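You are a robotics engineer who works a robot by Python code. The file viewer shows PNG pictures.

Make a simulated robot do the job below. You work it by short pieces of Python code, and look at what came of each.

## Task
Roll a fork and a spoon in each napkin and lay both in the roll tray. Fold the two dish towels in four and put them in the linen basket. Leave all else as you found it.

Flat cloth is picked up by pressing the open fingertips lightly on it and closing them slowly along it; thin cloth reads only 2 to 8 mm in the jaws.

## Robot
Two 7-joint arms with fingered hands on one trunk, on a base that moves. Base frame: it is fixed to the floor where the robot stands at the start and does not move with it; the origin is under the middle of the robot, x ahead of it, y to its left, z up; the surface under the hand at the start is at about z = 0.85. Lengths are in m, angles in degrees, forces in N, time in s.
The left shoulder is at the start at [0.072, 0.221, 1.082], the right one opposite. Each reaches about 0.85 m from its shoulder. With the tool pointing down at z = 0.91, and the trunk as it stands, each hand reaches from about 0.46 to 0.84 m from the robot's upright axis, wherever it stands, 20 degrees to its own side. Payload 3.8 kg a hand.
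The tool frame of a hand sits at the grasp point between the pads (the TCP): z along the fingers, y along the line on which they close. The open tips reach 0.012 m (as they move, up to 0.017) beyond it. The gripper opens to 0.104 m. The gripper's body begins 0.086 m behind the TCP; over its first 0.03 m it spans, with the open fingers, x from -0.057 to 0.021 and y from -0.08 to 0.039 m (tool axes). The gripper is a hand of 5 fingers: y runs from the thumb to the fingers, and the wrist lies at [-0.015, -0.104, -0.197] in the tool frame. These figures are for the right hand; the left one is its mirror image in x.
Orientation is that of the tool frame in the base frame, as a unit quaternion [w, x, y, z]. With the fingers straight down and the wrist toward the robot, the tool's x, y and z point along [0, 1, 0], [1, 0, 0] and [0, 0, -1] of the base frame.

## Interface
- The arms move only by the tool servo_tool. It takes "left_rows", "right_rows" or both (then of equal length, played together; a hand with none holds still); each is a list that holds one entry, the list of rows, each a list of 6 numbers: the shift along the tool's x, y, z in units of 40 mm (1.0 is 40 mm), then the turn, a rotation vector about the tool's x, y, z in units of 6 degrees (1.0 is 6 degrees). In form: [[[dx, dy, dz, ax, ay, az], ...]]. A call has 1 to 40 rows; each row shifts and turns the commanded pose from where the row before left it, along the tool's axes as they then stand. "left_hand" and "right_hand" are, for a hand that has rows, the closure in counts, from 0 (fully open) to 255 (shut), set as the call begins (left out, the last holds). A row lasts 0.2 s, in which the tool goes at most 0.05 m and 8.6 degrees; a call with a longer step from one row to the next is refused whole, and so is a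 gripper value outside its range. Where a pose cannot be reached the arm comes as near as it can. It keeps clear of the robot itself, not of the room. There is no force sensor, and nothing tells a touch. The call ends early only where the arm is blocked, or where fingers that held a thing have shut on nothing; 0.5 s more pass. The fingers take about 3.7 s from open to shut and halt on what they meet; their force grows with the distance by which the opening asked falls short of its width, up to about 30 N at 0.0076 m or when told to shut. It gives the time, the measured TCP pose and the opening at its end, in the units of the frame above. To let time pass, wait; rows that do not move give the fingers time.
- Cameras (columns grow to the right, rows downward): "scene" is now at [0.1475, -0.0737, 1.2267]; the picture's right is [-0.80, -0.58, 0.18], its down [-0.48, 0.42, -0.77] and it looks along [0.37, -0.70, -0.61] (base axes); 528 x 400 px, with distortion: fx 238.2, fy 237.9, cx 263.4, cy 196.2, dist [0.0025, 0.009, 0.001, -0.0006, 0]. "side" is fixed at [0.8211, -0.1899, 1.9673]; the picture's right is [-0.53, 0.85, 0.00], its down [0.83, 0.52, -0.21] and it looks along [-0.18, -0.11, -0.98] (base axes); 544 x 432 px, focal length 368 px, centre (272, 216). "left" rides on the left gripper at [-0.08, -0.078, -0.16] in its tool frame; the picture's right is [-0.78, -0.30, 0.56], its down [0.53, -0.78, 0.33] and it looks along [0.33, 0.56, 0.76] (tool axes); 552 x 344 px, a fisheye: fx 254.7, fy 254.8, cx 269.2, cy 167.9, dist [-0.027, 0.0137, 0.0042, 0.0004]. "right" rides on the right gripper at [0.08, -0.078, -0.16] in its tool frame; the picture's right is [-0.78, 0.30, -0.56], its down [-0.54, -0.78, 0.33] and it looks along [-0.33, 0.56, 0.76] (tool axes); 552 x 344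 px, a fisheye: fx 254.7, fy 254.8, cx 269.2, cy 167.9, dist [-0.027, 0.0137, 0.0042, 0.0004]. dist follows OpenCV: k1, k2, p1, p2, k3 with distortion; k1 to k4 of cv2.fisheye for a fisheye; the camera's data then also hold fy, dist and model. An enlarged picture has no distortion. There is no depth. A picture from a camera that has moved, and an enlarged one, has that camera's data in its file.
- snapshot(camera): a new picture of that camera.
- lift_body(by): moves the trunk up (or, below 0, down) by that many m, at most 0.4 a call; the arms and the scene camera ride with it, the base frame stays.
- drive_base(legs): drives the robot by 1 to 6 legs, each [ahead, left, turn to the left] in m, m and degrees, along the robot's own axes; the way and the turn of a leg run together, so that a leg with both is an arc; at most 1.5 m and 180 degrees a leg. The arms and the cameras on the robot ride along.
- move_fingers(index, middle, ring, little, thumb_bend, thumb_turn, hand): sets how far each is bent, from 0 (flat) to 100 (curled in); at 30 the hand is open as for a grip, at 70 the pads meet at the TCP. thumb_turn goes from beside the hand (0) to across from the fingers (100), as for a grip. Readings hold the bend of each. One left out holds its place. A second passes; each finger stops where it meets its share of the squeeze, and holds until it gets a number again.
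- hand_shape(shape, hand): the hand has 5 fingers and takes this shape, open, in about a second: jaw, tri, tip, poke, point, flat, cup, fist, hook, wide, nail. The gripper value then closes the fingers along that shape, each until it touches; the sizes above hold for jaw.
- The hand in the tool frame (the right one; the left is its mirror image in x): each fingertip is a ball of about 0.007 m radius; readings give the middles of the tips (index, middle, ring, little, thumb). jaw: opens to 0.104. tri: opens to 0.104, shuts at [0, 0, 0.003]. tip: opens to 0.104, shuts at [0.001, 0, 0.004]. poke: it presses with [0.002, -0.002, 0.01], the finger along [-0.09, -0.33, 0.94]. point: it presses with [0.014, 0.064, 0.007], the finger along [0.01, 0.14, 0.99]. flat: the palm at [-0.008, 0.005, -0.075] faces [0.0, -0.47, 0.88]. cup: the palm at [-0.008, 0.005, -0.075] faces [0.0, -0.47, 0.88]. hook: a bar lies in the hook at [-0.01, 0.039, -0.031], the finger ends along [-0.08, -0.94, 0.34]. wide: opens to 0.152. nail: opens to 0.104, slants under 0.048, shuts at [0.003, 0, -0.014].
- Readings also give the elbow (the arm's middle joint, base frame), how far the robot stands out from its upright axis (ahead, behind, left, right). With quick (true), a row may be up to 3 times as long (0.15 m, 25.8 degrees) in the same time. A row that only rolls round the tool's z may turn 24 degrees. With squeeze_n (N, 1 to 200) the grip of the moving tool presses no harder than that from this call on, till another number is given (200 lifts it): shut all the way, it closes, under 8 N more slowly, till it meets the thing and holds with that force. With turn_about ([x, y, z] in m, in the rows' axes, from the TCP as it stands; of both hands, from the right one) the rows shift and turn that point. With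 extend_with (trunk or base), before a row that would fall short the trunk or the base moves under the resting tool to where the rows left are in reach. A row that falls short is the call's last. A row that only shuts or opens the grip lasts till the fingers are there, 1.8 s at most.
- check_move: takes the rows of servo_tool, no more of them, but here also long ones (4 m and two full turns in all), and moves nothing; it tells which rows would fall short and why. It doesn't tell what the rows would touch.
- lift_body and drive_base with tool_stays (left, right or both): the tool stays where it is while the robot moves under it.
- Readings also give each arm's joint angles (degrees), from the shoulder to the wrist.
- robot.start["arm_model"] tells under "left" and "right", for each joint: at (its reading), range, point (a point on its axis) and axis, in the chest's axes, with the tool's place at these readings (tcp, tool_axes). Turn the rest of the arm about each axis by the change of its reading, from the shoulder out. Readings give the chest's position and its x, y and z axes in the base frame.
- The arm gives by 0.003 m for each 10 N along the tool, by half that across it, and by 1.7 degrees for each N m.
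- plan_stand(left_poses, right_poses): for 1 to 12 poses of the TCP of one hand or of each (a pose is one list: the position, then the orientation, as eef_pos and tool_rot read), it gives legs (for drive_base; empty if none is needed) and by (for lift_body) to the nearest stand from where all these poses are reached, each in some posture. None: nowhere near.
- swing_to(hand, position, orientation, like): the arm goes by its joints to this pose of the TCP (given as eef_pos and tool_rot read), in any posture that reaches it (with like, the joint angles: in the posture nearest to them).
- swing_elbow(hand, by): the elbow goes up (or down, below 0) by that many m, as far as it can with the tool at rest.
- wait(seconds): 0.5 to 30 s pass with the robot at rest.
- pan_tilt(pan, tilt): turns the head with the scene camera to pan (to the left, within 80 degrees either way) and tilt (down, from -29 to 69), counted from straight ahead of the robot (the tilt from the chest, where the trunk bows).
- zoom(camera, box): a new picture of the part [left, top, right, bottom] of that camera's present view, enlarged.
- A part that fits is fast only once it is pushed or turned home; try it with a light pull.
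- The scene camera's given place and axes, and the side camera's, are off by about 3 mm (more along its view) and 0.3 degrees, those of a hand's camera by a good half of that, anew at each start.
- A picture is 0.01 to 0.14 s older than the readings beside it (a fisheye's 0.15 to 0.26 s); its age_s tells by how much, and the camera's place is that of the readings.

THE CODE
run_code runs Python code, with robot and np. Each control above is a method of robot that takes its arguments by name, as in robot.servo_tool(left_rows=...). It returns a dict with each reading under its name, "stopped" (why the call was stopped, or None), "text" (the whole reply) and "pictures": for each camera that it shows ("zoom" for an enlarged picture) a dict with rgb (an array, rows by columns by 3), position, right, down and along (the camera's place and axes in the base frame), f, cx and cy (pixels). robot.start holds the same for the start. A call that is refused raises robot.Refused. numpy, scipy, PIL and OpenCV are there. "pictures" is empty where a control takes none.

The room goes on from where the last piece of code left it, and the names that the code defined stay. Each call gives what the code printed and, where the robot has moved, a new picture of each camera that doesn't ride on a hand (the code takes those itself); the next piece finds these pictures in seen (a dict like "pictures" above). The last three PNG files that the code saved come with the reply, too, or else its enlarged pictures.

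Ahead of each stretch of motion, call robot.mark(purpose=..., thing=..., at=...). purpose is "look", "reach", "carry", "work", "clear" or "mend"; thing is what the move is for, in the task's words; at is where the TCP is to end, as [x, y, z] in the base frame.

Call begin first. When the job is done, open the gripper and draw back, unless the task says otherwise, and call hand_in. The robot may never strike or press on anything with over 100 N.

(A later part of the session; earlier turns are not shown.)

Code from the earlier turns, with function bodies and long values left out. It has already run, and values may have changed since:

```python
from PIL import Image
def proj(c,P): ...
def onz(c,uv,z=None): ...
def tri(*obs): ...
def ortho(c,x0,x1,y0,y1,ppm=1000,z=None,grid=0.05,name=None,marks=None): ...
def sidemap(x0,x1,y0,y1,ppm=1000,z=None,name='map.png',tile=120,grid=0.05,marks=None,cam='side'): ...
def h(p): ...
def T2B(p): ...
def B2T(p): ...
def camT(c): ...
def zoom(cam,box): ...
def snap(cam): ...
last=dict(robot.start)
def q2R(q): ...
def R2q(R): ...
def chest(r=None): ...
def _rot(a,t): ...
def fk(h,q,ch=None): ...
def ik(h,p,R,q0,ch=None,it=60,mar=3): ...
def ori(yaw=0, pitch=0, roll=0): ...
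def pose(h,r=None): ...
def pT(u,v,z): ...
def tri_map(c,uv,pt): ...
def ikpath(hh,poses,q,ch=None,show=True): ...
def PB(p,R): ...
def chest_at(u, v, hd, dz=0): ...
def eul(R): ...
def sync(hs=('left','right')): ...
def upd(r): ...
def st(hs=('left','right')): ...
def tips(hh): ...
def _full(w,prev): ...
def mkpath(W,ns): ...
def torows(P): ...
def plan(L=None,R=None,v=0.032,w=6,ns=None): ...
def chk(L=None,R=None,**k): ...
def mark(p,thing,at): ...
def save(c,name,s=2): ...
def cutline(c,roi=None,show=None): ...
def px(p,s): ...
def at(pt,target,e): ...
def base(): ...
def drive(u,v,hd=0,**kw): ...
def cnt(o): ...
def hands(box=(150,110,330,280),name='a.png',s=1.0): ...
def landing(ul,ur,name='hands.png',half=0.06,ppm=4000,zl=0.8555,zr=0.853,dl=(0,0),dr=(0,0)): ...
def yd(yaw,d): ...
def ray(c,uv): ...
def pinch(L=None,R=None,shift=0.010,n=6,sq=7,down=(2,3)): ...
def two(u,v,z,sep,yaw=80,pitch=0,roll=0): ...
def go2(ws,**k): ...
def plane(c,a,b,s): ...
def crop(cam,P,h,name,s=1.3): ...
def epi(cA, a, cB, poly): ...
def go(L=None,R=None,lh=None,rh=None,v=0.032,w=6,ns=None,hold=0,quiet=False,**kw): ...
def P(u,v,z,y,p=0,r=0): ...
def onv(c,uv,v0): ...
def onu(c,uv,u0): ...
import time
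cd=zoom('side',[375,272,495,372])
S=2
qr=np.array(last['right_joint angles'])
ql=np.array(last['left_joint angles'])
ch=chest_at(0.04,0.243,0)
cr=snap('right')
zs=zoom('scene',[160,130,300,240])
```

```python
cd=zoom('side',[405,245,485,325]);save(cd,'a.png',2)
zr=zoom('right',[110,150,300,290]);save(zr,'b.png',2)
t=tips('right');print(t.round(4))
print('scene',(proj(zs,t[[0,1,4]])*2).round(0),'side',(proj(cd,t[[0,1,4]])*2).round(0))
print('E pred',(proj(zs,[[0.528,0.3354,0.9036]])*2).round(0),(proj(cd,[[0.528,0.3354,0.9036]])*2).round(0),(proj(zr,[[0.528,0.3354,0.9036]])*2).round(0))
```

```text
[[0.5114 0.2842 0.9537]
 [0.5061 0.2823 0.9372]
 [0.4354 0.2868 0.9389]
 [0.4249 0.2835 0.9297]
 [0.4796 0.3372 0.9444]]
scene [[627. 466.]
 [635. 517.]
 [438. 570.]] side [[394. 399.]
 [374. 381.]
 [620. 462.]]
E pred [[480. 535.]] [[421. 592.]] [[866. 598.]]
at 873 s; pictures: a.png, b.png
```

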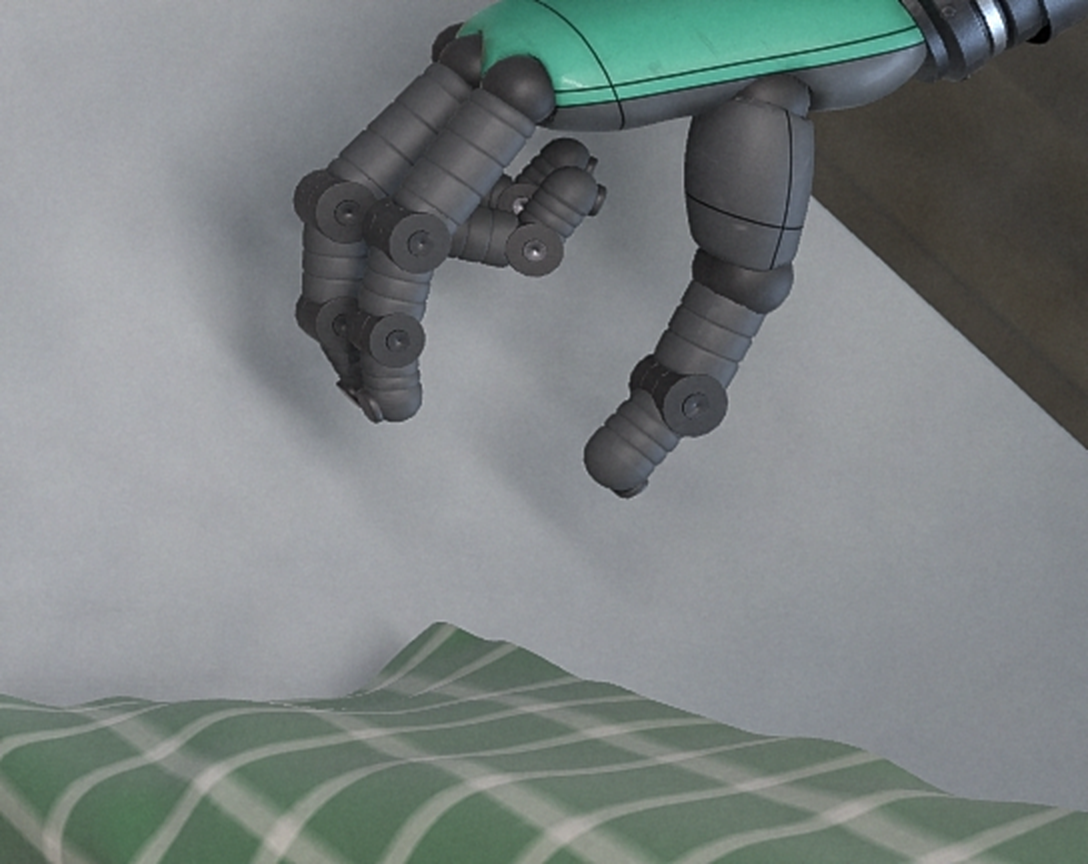

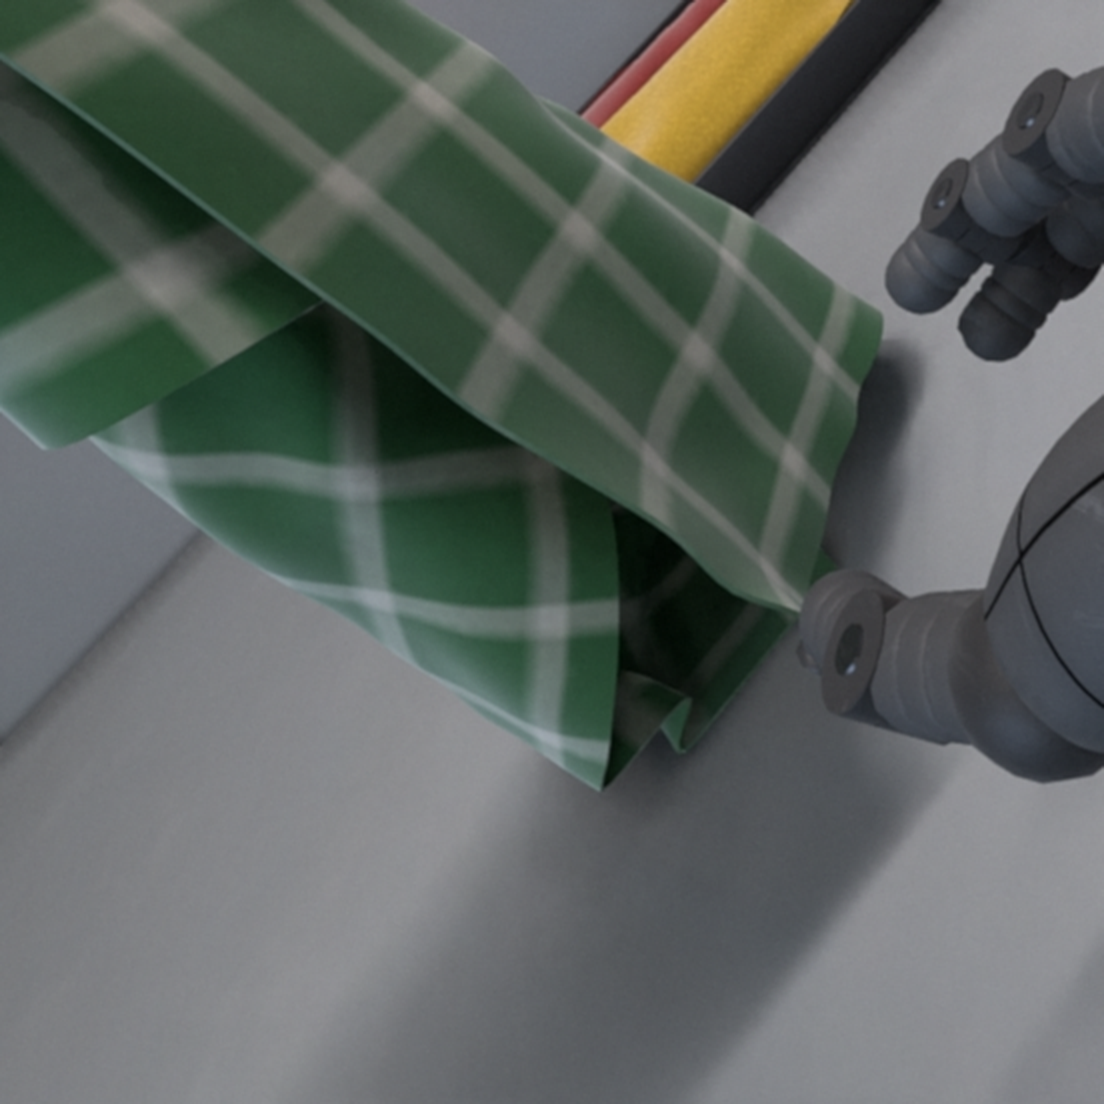

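```python
S=2
for n,a,b in [('E',(458,534),(438,622)),('edge2',(437,418),(512,643)),('cross11',(468,462),(397,683)),('cross21',(464,365),(437,691)),('thumb',(447,560),(614,455)),('index',(630,458),(397,397))]:
    print(n,tri((zs,px(a,S)),(cd,px(b,S))))
```

```text
E (array([0.53006269, 0.34346352, 0.90189848]), array([0.0003, 0.0003]))
edge2 (array([0.53504092, 0.34412966, 0.95039946]), array([0.0005, 0.0005]))
cross11 (array([0.55240583, 0.3420667 , 0.91235144]), array([0.001, 0.001]))
cross21 (array([0.55748513, 0.33837882, 0.951235  ]), array([0.0004, 0.0004]))
thumb (array([0.48050702, 0.33390636, 0.94792568]), array([0.0003, 0.0003]))
index (array([0.51164522, 0.28329385, 0.95722226]), array([0.0001, 0.0001]))
at 873 s; pictures: none, as the robot has not moved
```

```python
go(R=[[0.513,0.335,0.934],[0.548,0.342,0.922]],ns=[2,3])
zs=zoom('scene',[180,150,280,226]);save(zs,'a.png',1.6)
cd=zoom('side',[395,260,475,325]);save(cd,'b.png',1.6)
zr=zoom('right',[180,130,340,290]);save(zr,'c.png',1.6)
```

```text
right t=874.1 [0.5479 0.3415 0.9221] [-62.9   0.1  72.1] d [-0.1 -0.5  0.1] open 0.0462 tri q [ 23  -2 -62  94 -57 -80 152] elb [0.18 0.06 0.92]
at 874 s; pictures: scene, side, a.png, b.png, c.png
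```

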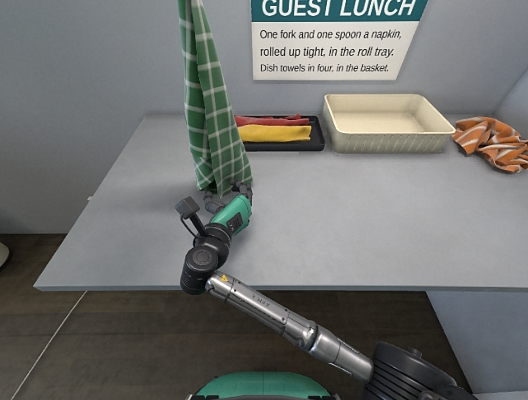

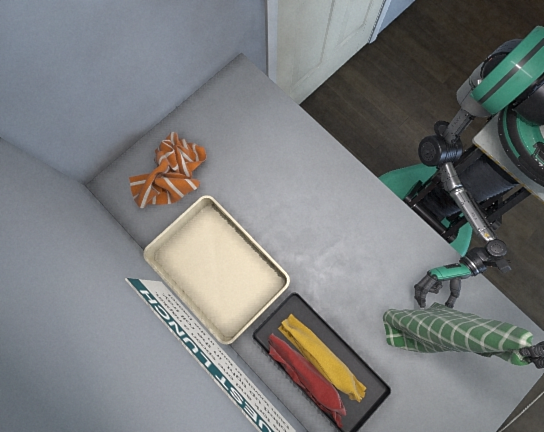

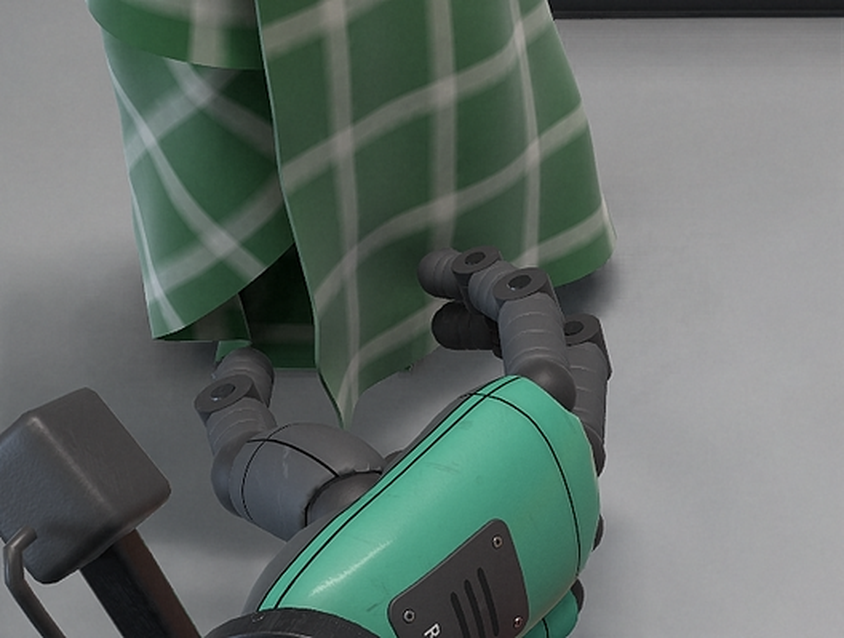

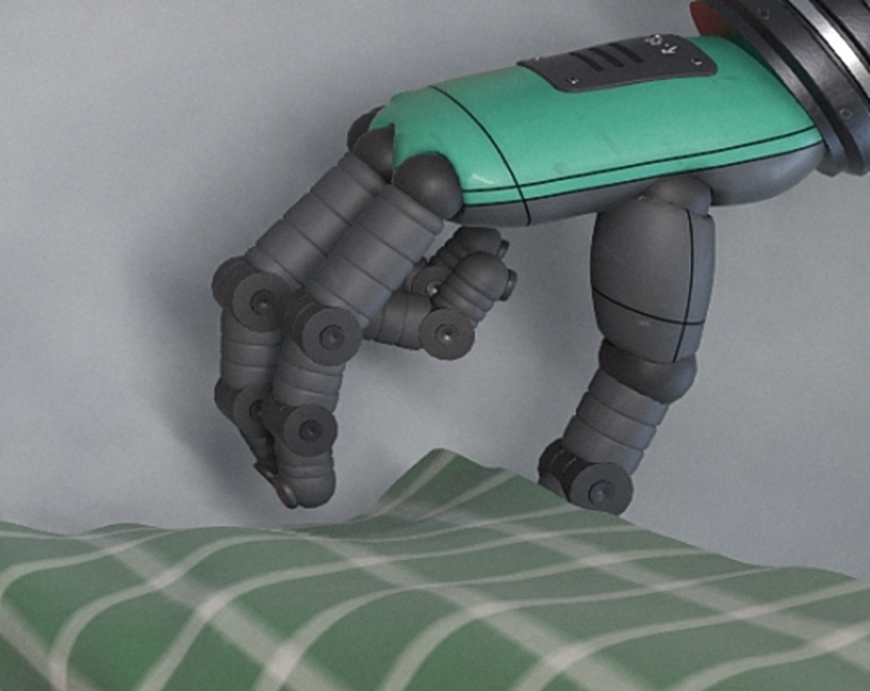

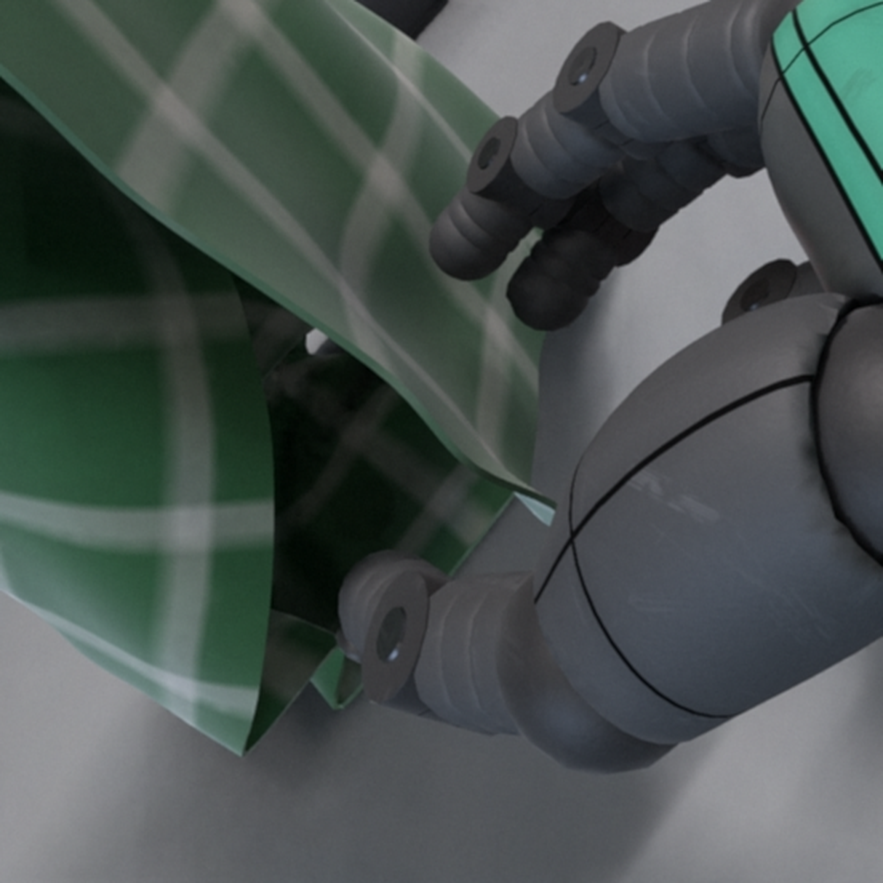

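```python
go(R=[[]],rh=255,squeeze_n=22,ns=[8],quiet=True)
zr=zoom('right',[200,150,320,260]);save(zr,'c.png',1.4)
mark('work','green dish towel',(0.62,0.035,1.24))
go(L=[[0.613,0.385,1.335,-13,-38,-2],[0.617,0.43,1.285,-8,-32,-6],[0.62,0.455,1.24,0,-25,-10]],R=[[0.56,0.215,0.99,-45,0,58],[0.59,0.085,1.125,-20,-12,32],[0.62,0.035,1.24,0,-25,8]],ns=[5,6,6],hold=3)
cs=snap('scene');save(cs,'a.png',2)
cd=zoom('side',[300,170,544,410]);save(cd,'b.png',1.8)
```

```text
left t=882.4 [0.6198 0.4552 1.2397] [  0.  -24.9 -10.2] d [-0.2  0.2 -0.3] open 0.0 tri q [ 81  55 -42 109  56 -76  45] elb [0.26 0.69 1.17]
right t=882.4 [0.6201 0.0349 1.2404] [  0.3 -25.2   8.1] d [ 0.1 -0.1  0.4] open 0.0 tri q [ 73  45 -29 110  47 -85  38] elb [ 0.29 -0.17  1.13]
at 883 s; pictures: scene, side, c.png, a.png, b.png
```

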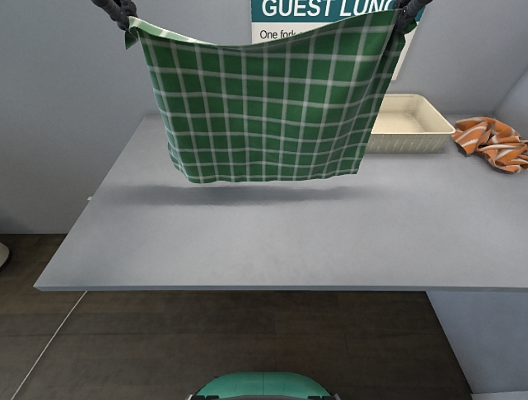

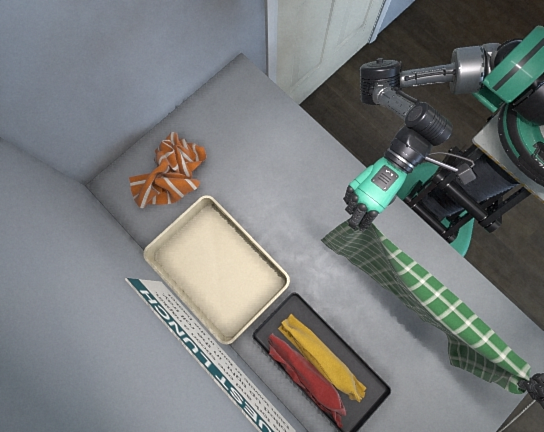

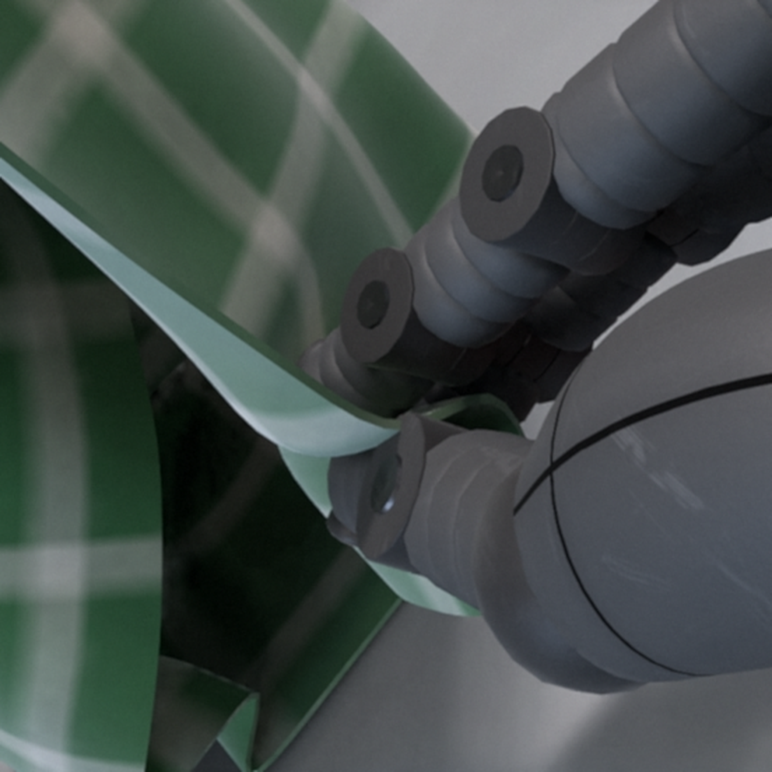

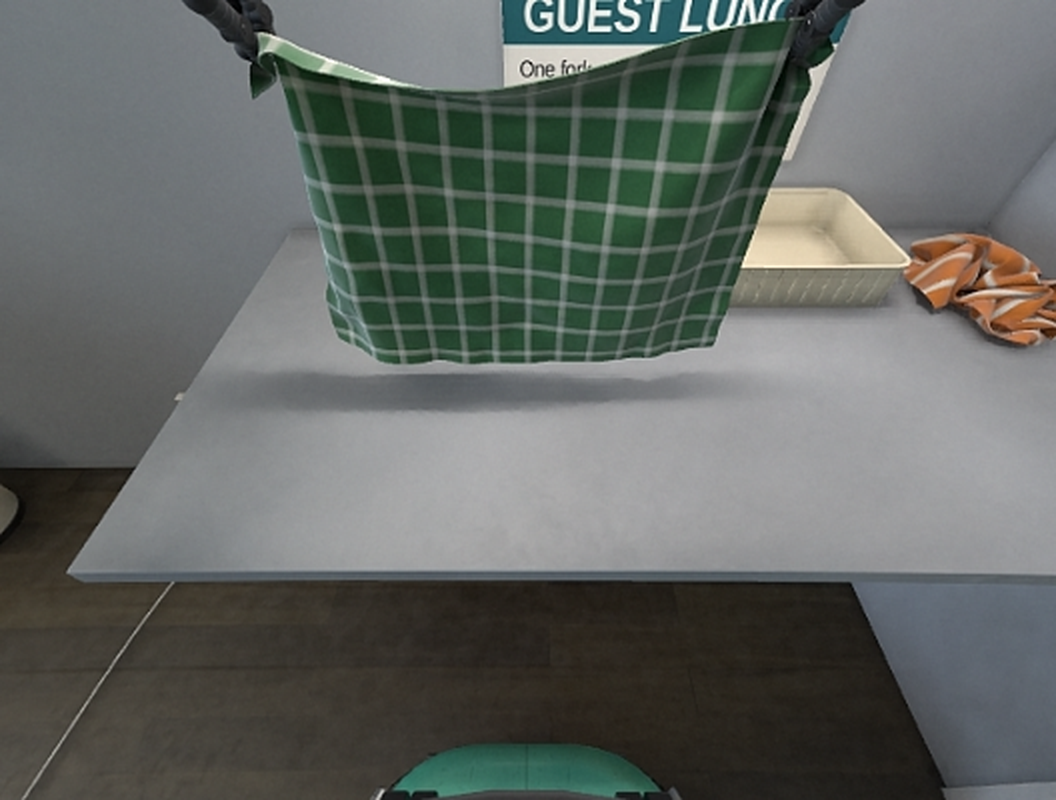

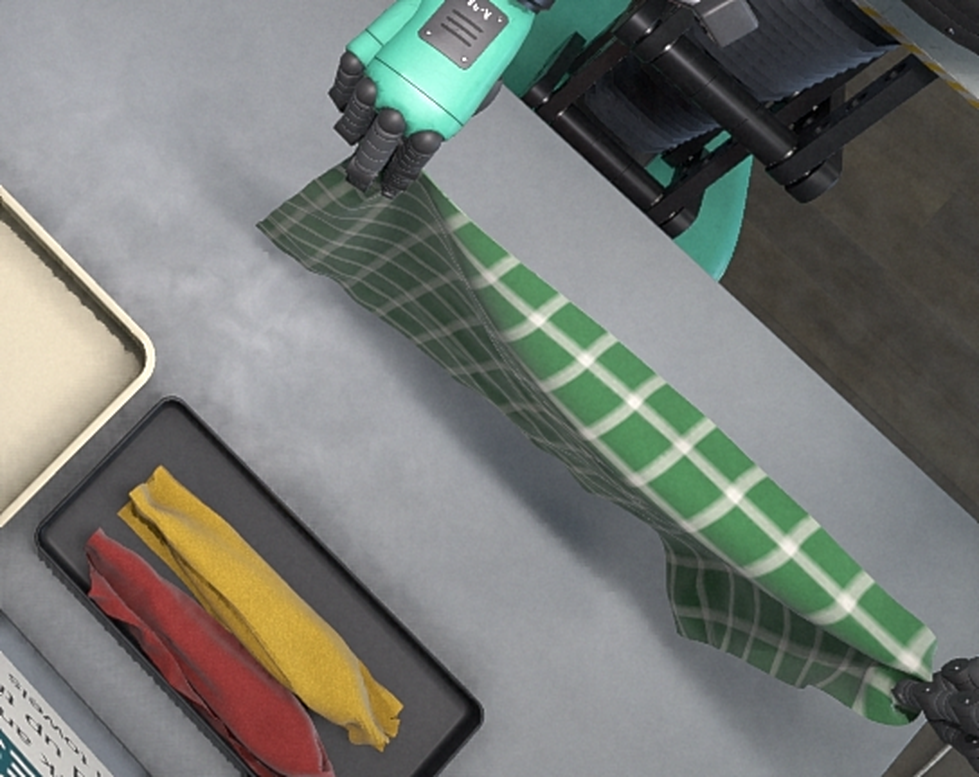

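```python
time.sleep(1.5)
zl=zoom('scene',[105,0,185,70]);zr=zoom('scene',[360,0,440,70])
Image.fromarray(np.hstack([zl['rgb'],zr['rgb']])).save('a.png')
hands((170,130,350,290),'b.png')
cs=snap('scene');cd=zoom('side',[300,170,544,410])
zs=zoom('scene',[140,20,420,200]);save(zs,'c.png',2)
print(tri((cs,px((716,345),2)),(cd,px((257,225),1.8))))
print(tri((cs,px((336,335),2)),(cd,px((678,633),1.8))))
```

```text
(array([ 0.63210732, -0.00586007,  0.90739164]), array([0.0005, 0.0005]))
(array([0.63009152, 0.47899127, 0.9250364 ]), array([0.0066, 0.0066]))
at 885 s; pictures: a.png, b.png, c.png
```

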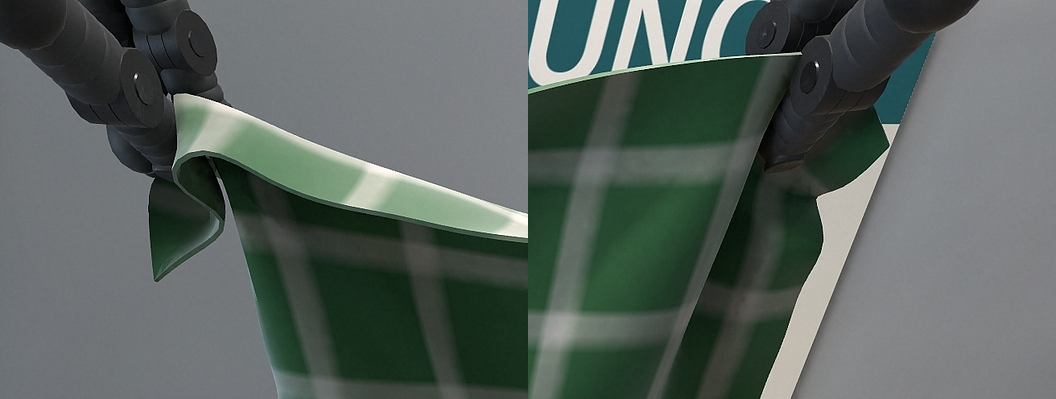

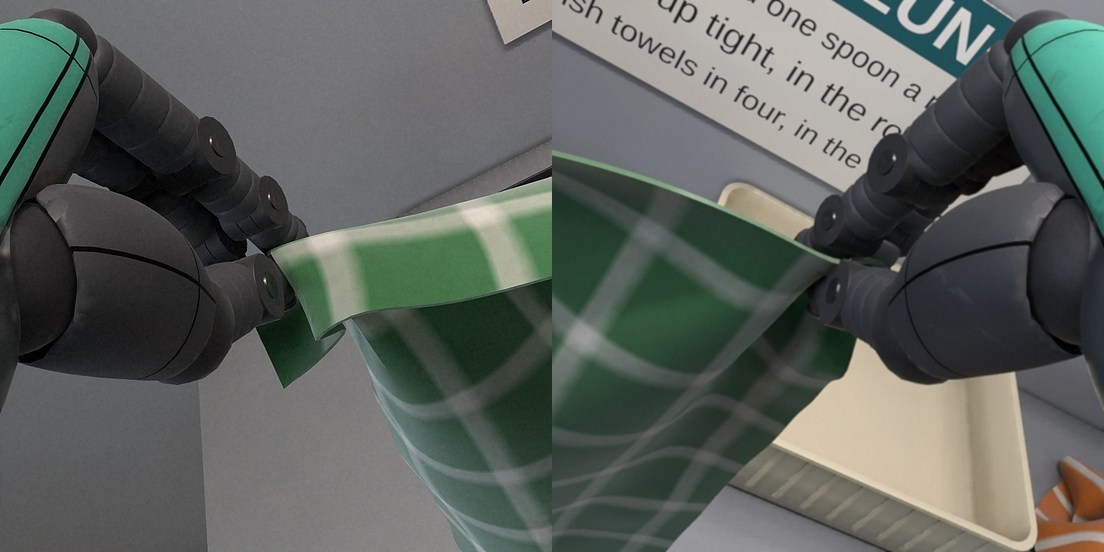

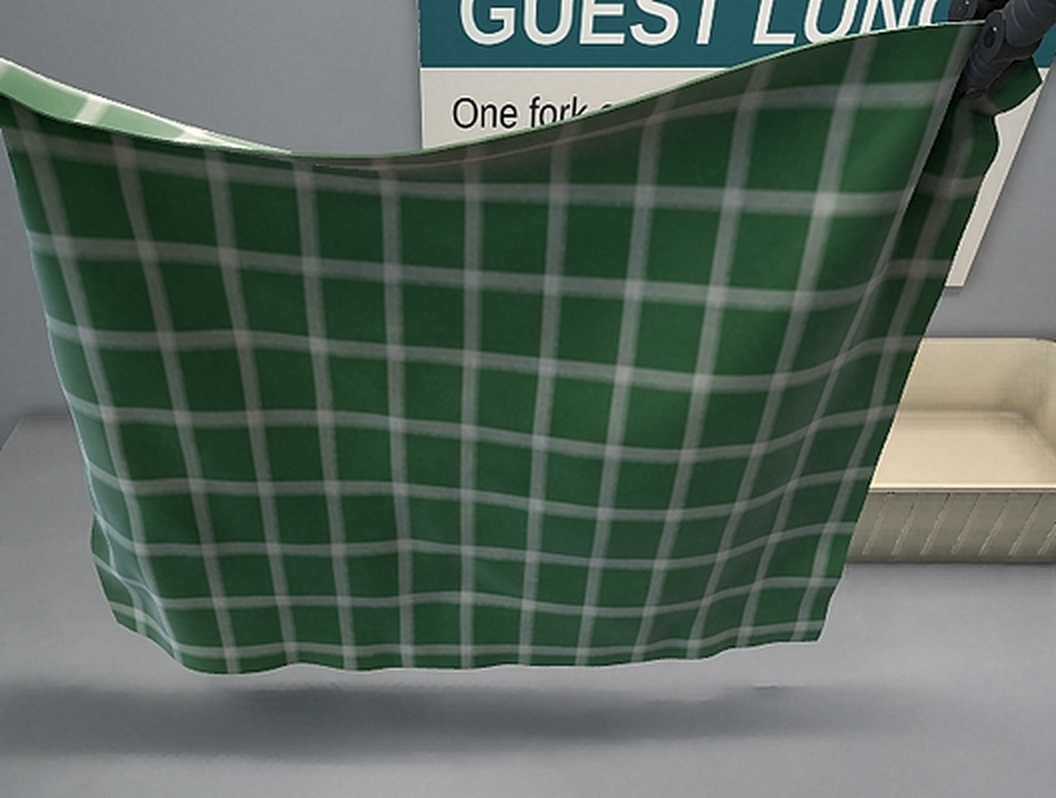

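```python
qr=np.array(last['right_joint angles']);ql=np.array(last['left_joint angles'])
ch=chest_at(-0.02,0.243,0)
W=[(0.56,1.24,-25),(0.44,1.21,-15),(0.50,1.15,-15),(0.62,1.065,-15),(0.71,0.985,-18),(0.775,0.935,-20),(0.70,0.99,-22),(0.58,0.96,-28),(0.49,0.885,-32)]
o=ikpath('right',[P(u,0.02,z,0,p,5) for u,z,p in W],qr,ch)
o=ikpath('left',[P(u,0.468,z,0,p,-5) for u,z,p in W]+[P(0.555,0.48,0.865,-88,0,0),P(0.555,0.25,0.98,-88,0,0),P(0.555,0.0,0.88,-88,0,0)],ql,ch)
```

```text
[0.56 0.02 1.24] err 0.0000 worst 0.0000 [ 73.  47. -29. 109.  46. -87.  37.] elbow [ 0.22 -0.18  1.14]
[0.44 0.02 1.21] err 0.0000 worst 0.0000 [  66.   56.  -20.  128.   61. -101.   47.] elbow [ 0.18 -0.21  1.13]
[0.5  0.02 1.15] err 0.0000 worst 0.0000 [ 59.  55. -25. 122.  52. -89.  43.] elbow [ 0.18 -0.21  1.11]
[0.62  0.02  1.065] err 0.0000 worst 0.0000 [ 59.  43. -35.  98.  40. -73.  34.] elbow [ 0.22 -0.16  1.08]
[0.71  0.02  0.985] err 0.0000 worst 0.0000 [ 61.  32. -40.  73.  34. -54.  27.] elbow [ 0.25 -0.11  1.07]
[0.775 0.02  0.935] err 0.0001 worst 0.0001 [ 69.  19. -42.  41.  37. -36.  15.] elbow [ 0.28 -0.05  1.09]
[0.7  0.02 0.99] err 0.0000 worst 0.0000 [ 57.  35. -39.  79.  31. -51.  31.] elbow [ 0.23 -0.13  1.06]
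[0.58 0.02 0.96] err 0.0000 worst 0.0000 [ 31.  51. -32. 113.  16. -50.  51.] elbow [ 0.13 -0.19  1.03]
[0.49  0.02  0.885] err 0.0000 worst 0.0000 [  2.  56. -24. 124. -11. -41.  69.] elbow [ 0.04 -0.21  1.02]
[0.56  0.468 1.24 ] err 0.0000 worst 0.0000 [ 83.  54. -44. 109.  53. -79.  43.] elbow [0.2  0.69 1.17]
[0.44  0.468 1.21 ] err 0.0000 worst 0.0000 [ 80.  67. -37. 128.  68. -90.  52.] elbow [0.15 0.73 1.18]
[0.5   0.468 1.15 ] err 0.0000 worst 0.0000 [ 73.  64. -43. 122.  58. -80.  50.] elbow [0.16 0.72 1.16]
[0.62  0.468 1.065] err 0.0000 worst 0.0000 [ 70.  50. -52.  97.  47. -66.  42.] elbow [0.21 0.68 1.12]
[0.71  0.468 0.985] err 0.0000 worst 0.0000 [ 69.  37. -56.  72.  41. -49.  35.] elbow [0.25 0.62 1.1 ]
[0.775 0.468 0.935] err 0.0002 worst 0.0002 [ 74.  21. -57.  39.  46. -33.  20.] elbow [0.28 0.55 1.1 ]
[0.7   0.468 0.99 ] err 0.0002 worst 0.0002 [ 66.  40. -55.  79.  36. -47.  40.] elbow [0.23 0.64 1.09]
[0.58  0.468 0.96 ] err 0.0000 worst 0.0000 [ 46.  59. -51. 112.  16. -47.  64.] elbow [0.14 0.71 1.08]
[0.49  0.468 0.885] err 0.0000 worst 0.0000 [ 23.  68. -49. 124. -16. -45.  89.] elbow [0.07 0.73 1.07]
[0.555 0.48  0.865] err 0.0000 worst 0.0002 [ 81.  41. -88.  55. 123. -70. -84.] elbow [0.25 0.64 1.13]
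[0.555 0.25  0.98 ] err 0.0000 worst 0.0000 [ 94.  22. -90.  63. 118. -65. -54.] elbow [0.3  0.55 1.19]
[0.555 0.    0.88 ] err 0.0380 worst 0.0380 [ 83. -20. -90.  24. 111. -51. -55.] elbow [0.28 0.34 1.13]
at 885 s; pictures: none, as the robot has not moved
```

```python
print(ikpath('left',[P(0.555,0.54,0.865,-88,0,0),P(0.555,0.3,0.98,-88,0,0),P(0.555,0.065,0.88,-88,0,0)],np.array([81,41,-88,55,123,-70,-84.]),ch)[-1][1])
mark('work','green dish towel',(0.775,0.081,0.935))
drive(-0.02,0.243,0)
vc=0.305;sp=0.447
def LR(W,vc,sp,dul=0,dzl=0,roll=5):
    return dict(L=[[u+dul*f,vc+sp/2,z+dzl,0,p,-roll] for u,z,p,f in W],R=[[u,vc-sp/2,z,0,p,roll] for u,z,p,f in W])
go(**LR([(0.44,1.228,-16,0)],vc,sp,dzl=-0.012),ns=[8],hold=4)
cs=snap('scene');save(cs,'a.png',2)
cd=zoom('side',[330,150,544,400]);save(cd,'b.png',1.8)
```

```text
[0.555 0.54  0.865] err 0.0000 worst 0.0002 [ 81.  42. -87.  47. 125. -76. -92.] elbow [0.24 0.64 1.13]
[0.555 0.3   0.98 ] err 0.0000 worst 0.0000 [ 93.  28. -89.  66. 119. -67. -57.] elbow [0.29 0.58 1.18]
[0.555 0.065 0.88 ] err 0.0094 worst 0.0094 [ 83. -20. -90.  15. 117. -59. -64.] elbow [0.28 0.34 1.14]
0.009375752447021763
base [-0.021  0.24   0.4  ]
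left t=887.0 [0.559  0.4593 1.2392] [  0.5 -24.9 -10.2] d [0. 0. 0.] open 0.0 tri q [ 81  55 -42 109  56 -76  45] elb [0.2  0.69 1.17]
right t=887.0 [0.5615 0.0385 1.2389] [  0.5 -25.    8.1] d [0. 0. 0.] open 0.0 tri q [ 73  45 -29 110  47 -85  38] elb [ 0.23 -0.17  1.13]
left t=889.6 [0.4383 0.5278 1.2167] [ -0.1 -16.1  -5. ] d [-1.7 -0.7  0.7] open 0.0 tri q [ 74  80 -32 126  76 -80  43] elb [0.09 0.75 1.19]
right t=889.6 [0.4389 0.0823 1.2281] [  0.2 -16.2   4.7] d [-1.1  0.8  0.1] open 0.0 tri q [  81   49  -35  127   58 -104   56] elb [ 0.22 -0.19  1.17]
at 891 s; pictures: scene, side, a.png, b.png
```

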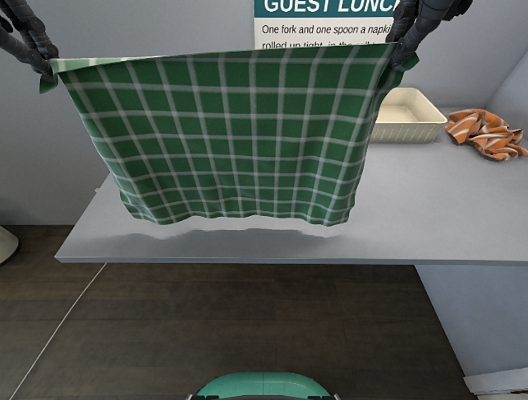

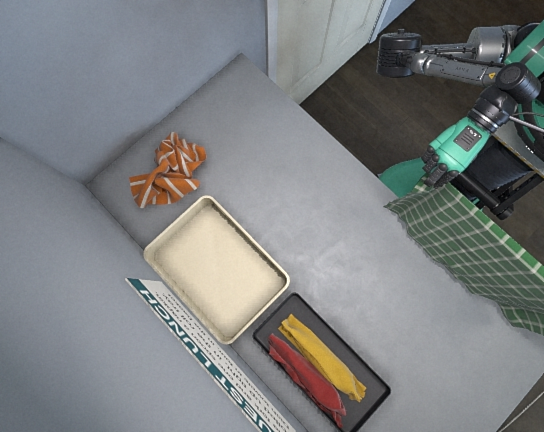

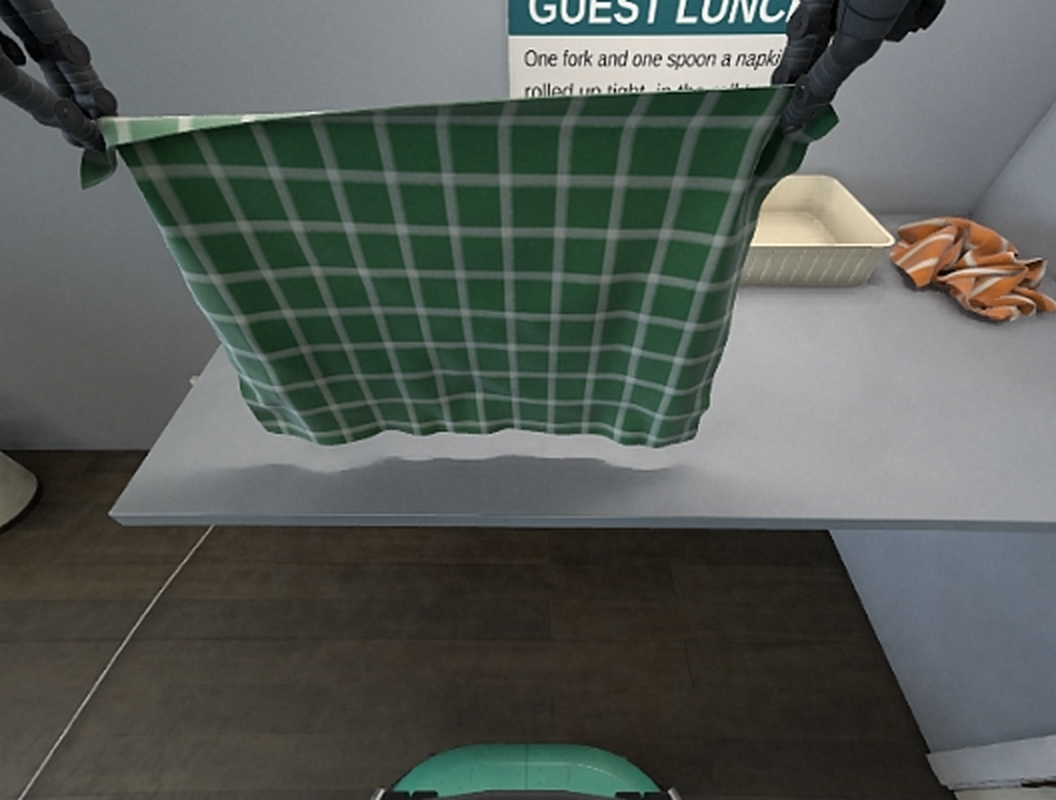

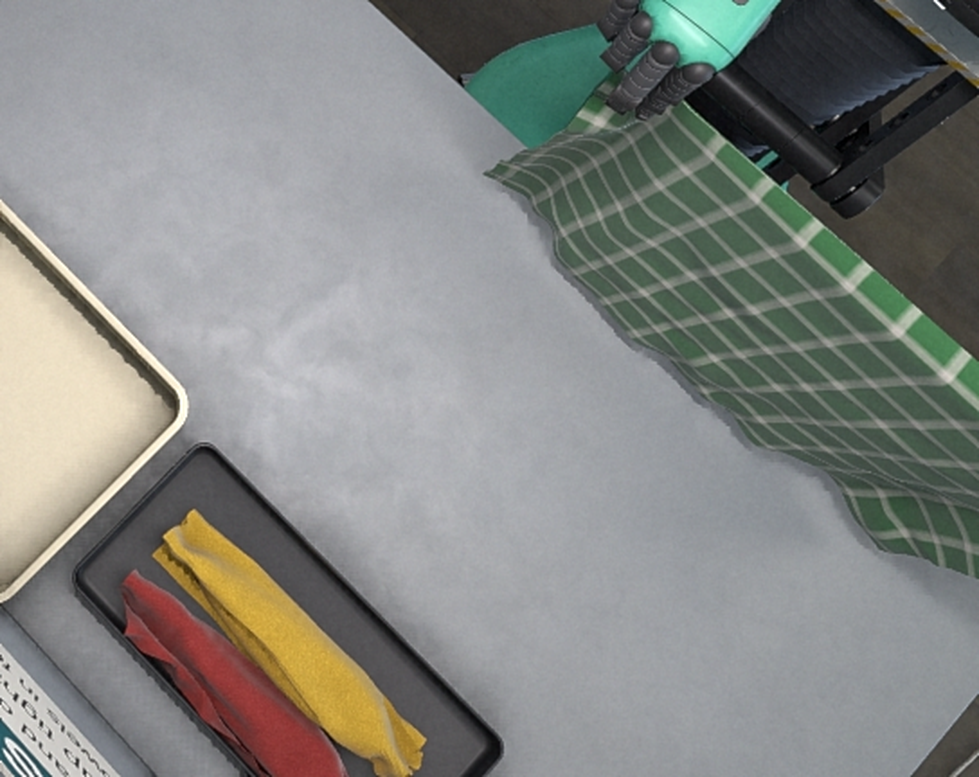

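```python
sp=0.444
go(**LR([(0.465,1.185,-16,0),(0.545,1.125,-16,0.3),(0.63,1.06,-16,0.6),(0.71,0.985,-18,1),(0.772,0.935,-20,1)],vc,sp,dul=-0.012,dzl=-0.008),v=0.028)
cs=snap('scene');zs=zoom('scene',[90,60,370,270]);save(zs,'a.png',2)
sidemap(0.36,0.86,-0.05,0.65,1600,0.857,'b.png')
```

```text
left t=897.2 [0.7587 0.5258 0.9278] [ -0.3 -19.9  -5.1] d [-1.3 -1.2  0.8] open 0.0 tri q [ 70  28 -52  45  52 -33  12] elb [0.27 0.58 1.09]
right t=897.2 [0.7707 0.0836 0.9369] [ -0.2 -20.1   5.2] d [-1.3  0.6  1.9] open 0.0 tri q [ 72  17 -54  44  33 -37  31] elb [ 0.29 -0.04  1.09]
at 897 s; pictures: scene, side, a.png, b.png
```

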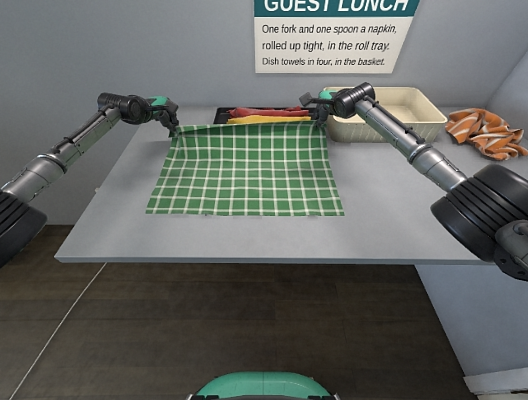

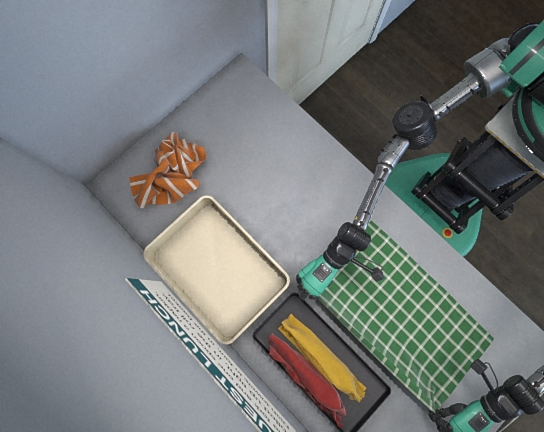

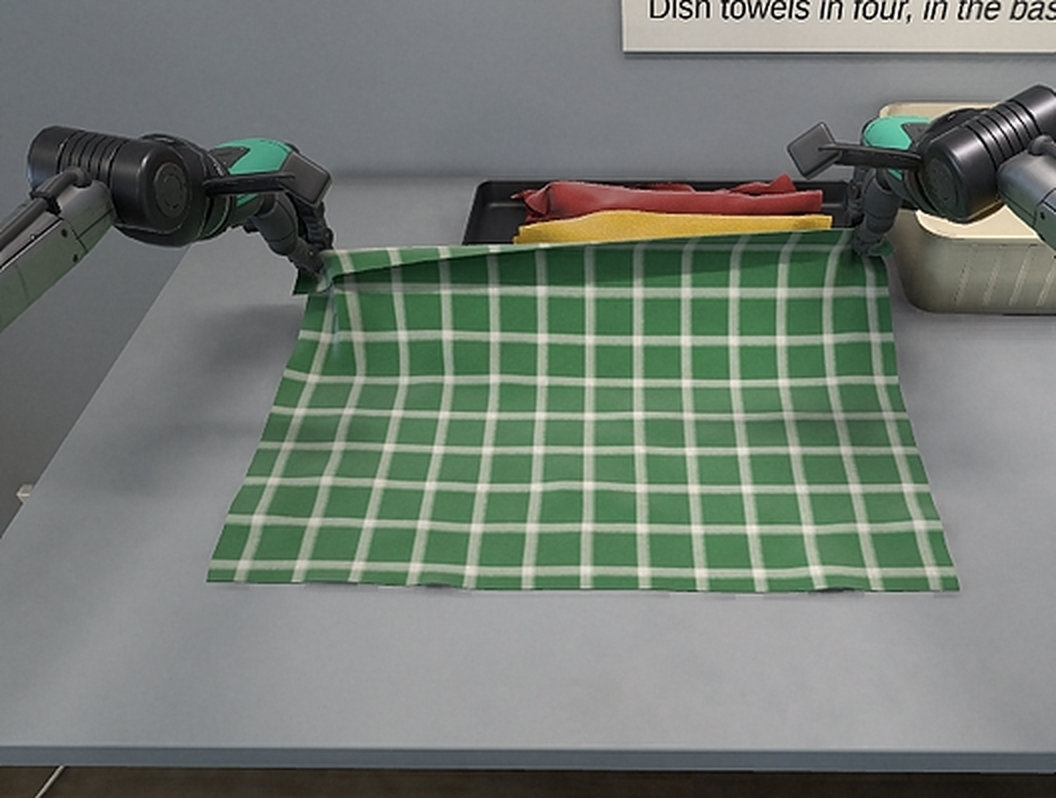

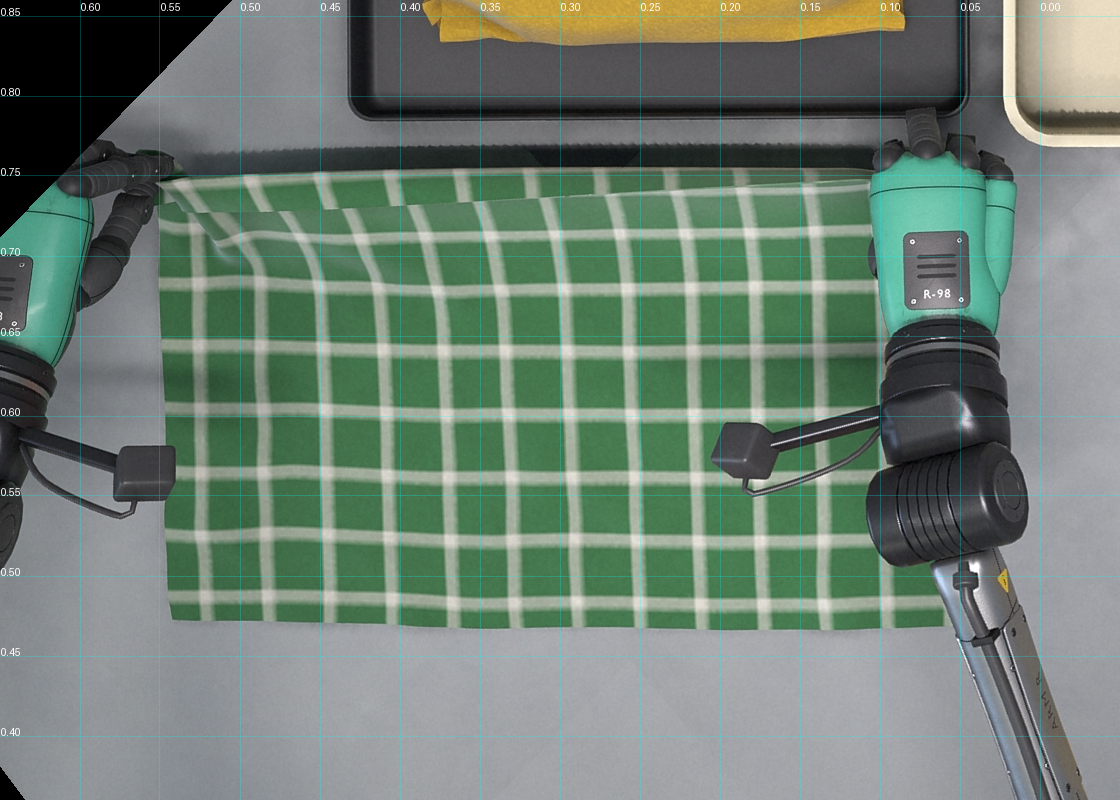

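```python
mark('work','green dish towel',(0.492,0.07,0.875))
sp=0.444;vc=0.298
go(**LR([(0.705,0.98,-21,0),(0.625,0.99,-24,0),(0.555,0.958,-28,0),(0.512,0.905,-32,0)],vc,sp,dzl=-0.002),v=0.024)
zs=zoom('scene',[100,110,380,270]);save(zs,'a.png',2)
sidemap(0.38,0.78,-0.05,0.65,1600,0.857,'b.png')
hands((150,120,370,330),'c.png')
```

```text
left t=900.8 [0.5108 0.5197 0.9043] [  0.3 -32.   -5.2] d [-1.2 -0.3  1.3] open 0.0 tri q [ 19  73 -40 120  -9 -36  88] elb [0.06 0.74 1.1 ]
right t=900.8 [0.5115 0.0764 0.9054] [ -0.1 -32.3   5. ] d [-0.5  0.4  0.4] open 0.0 tri q [ 29  57 -51 123 -12 -53  79] elb [ 0.11 -0.21  1.04]
at 901 s; pictures: scene, side, a.png, b.png, c.png
```

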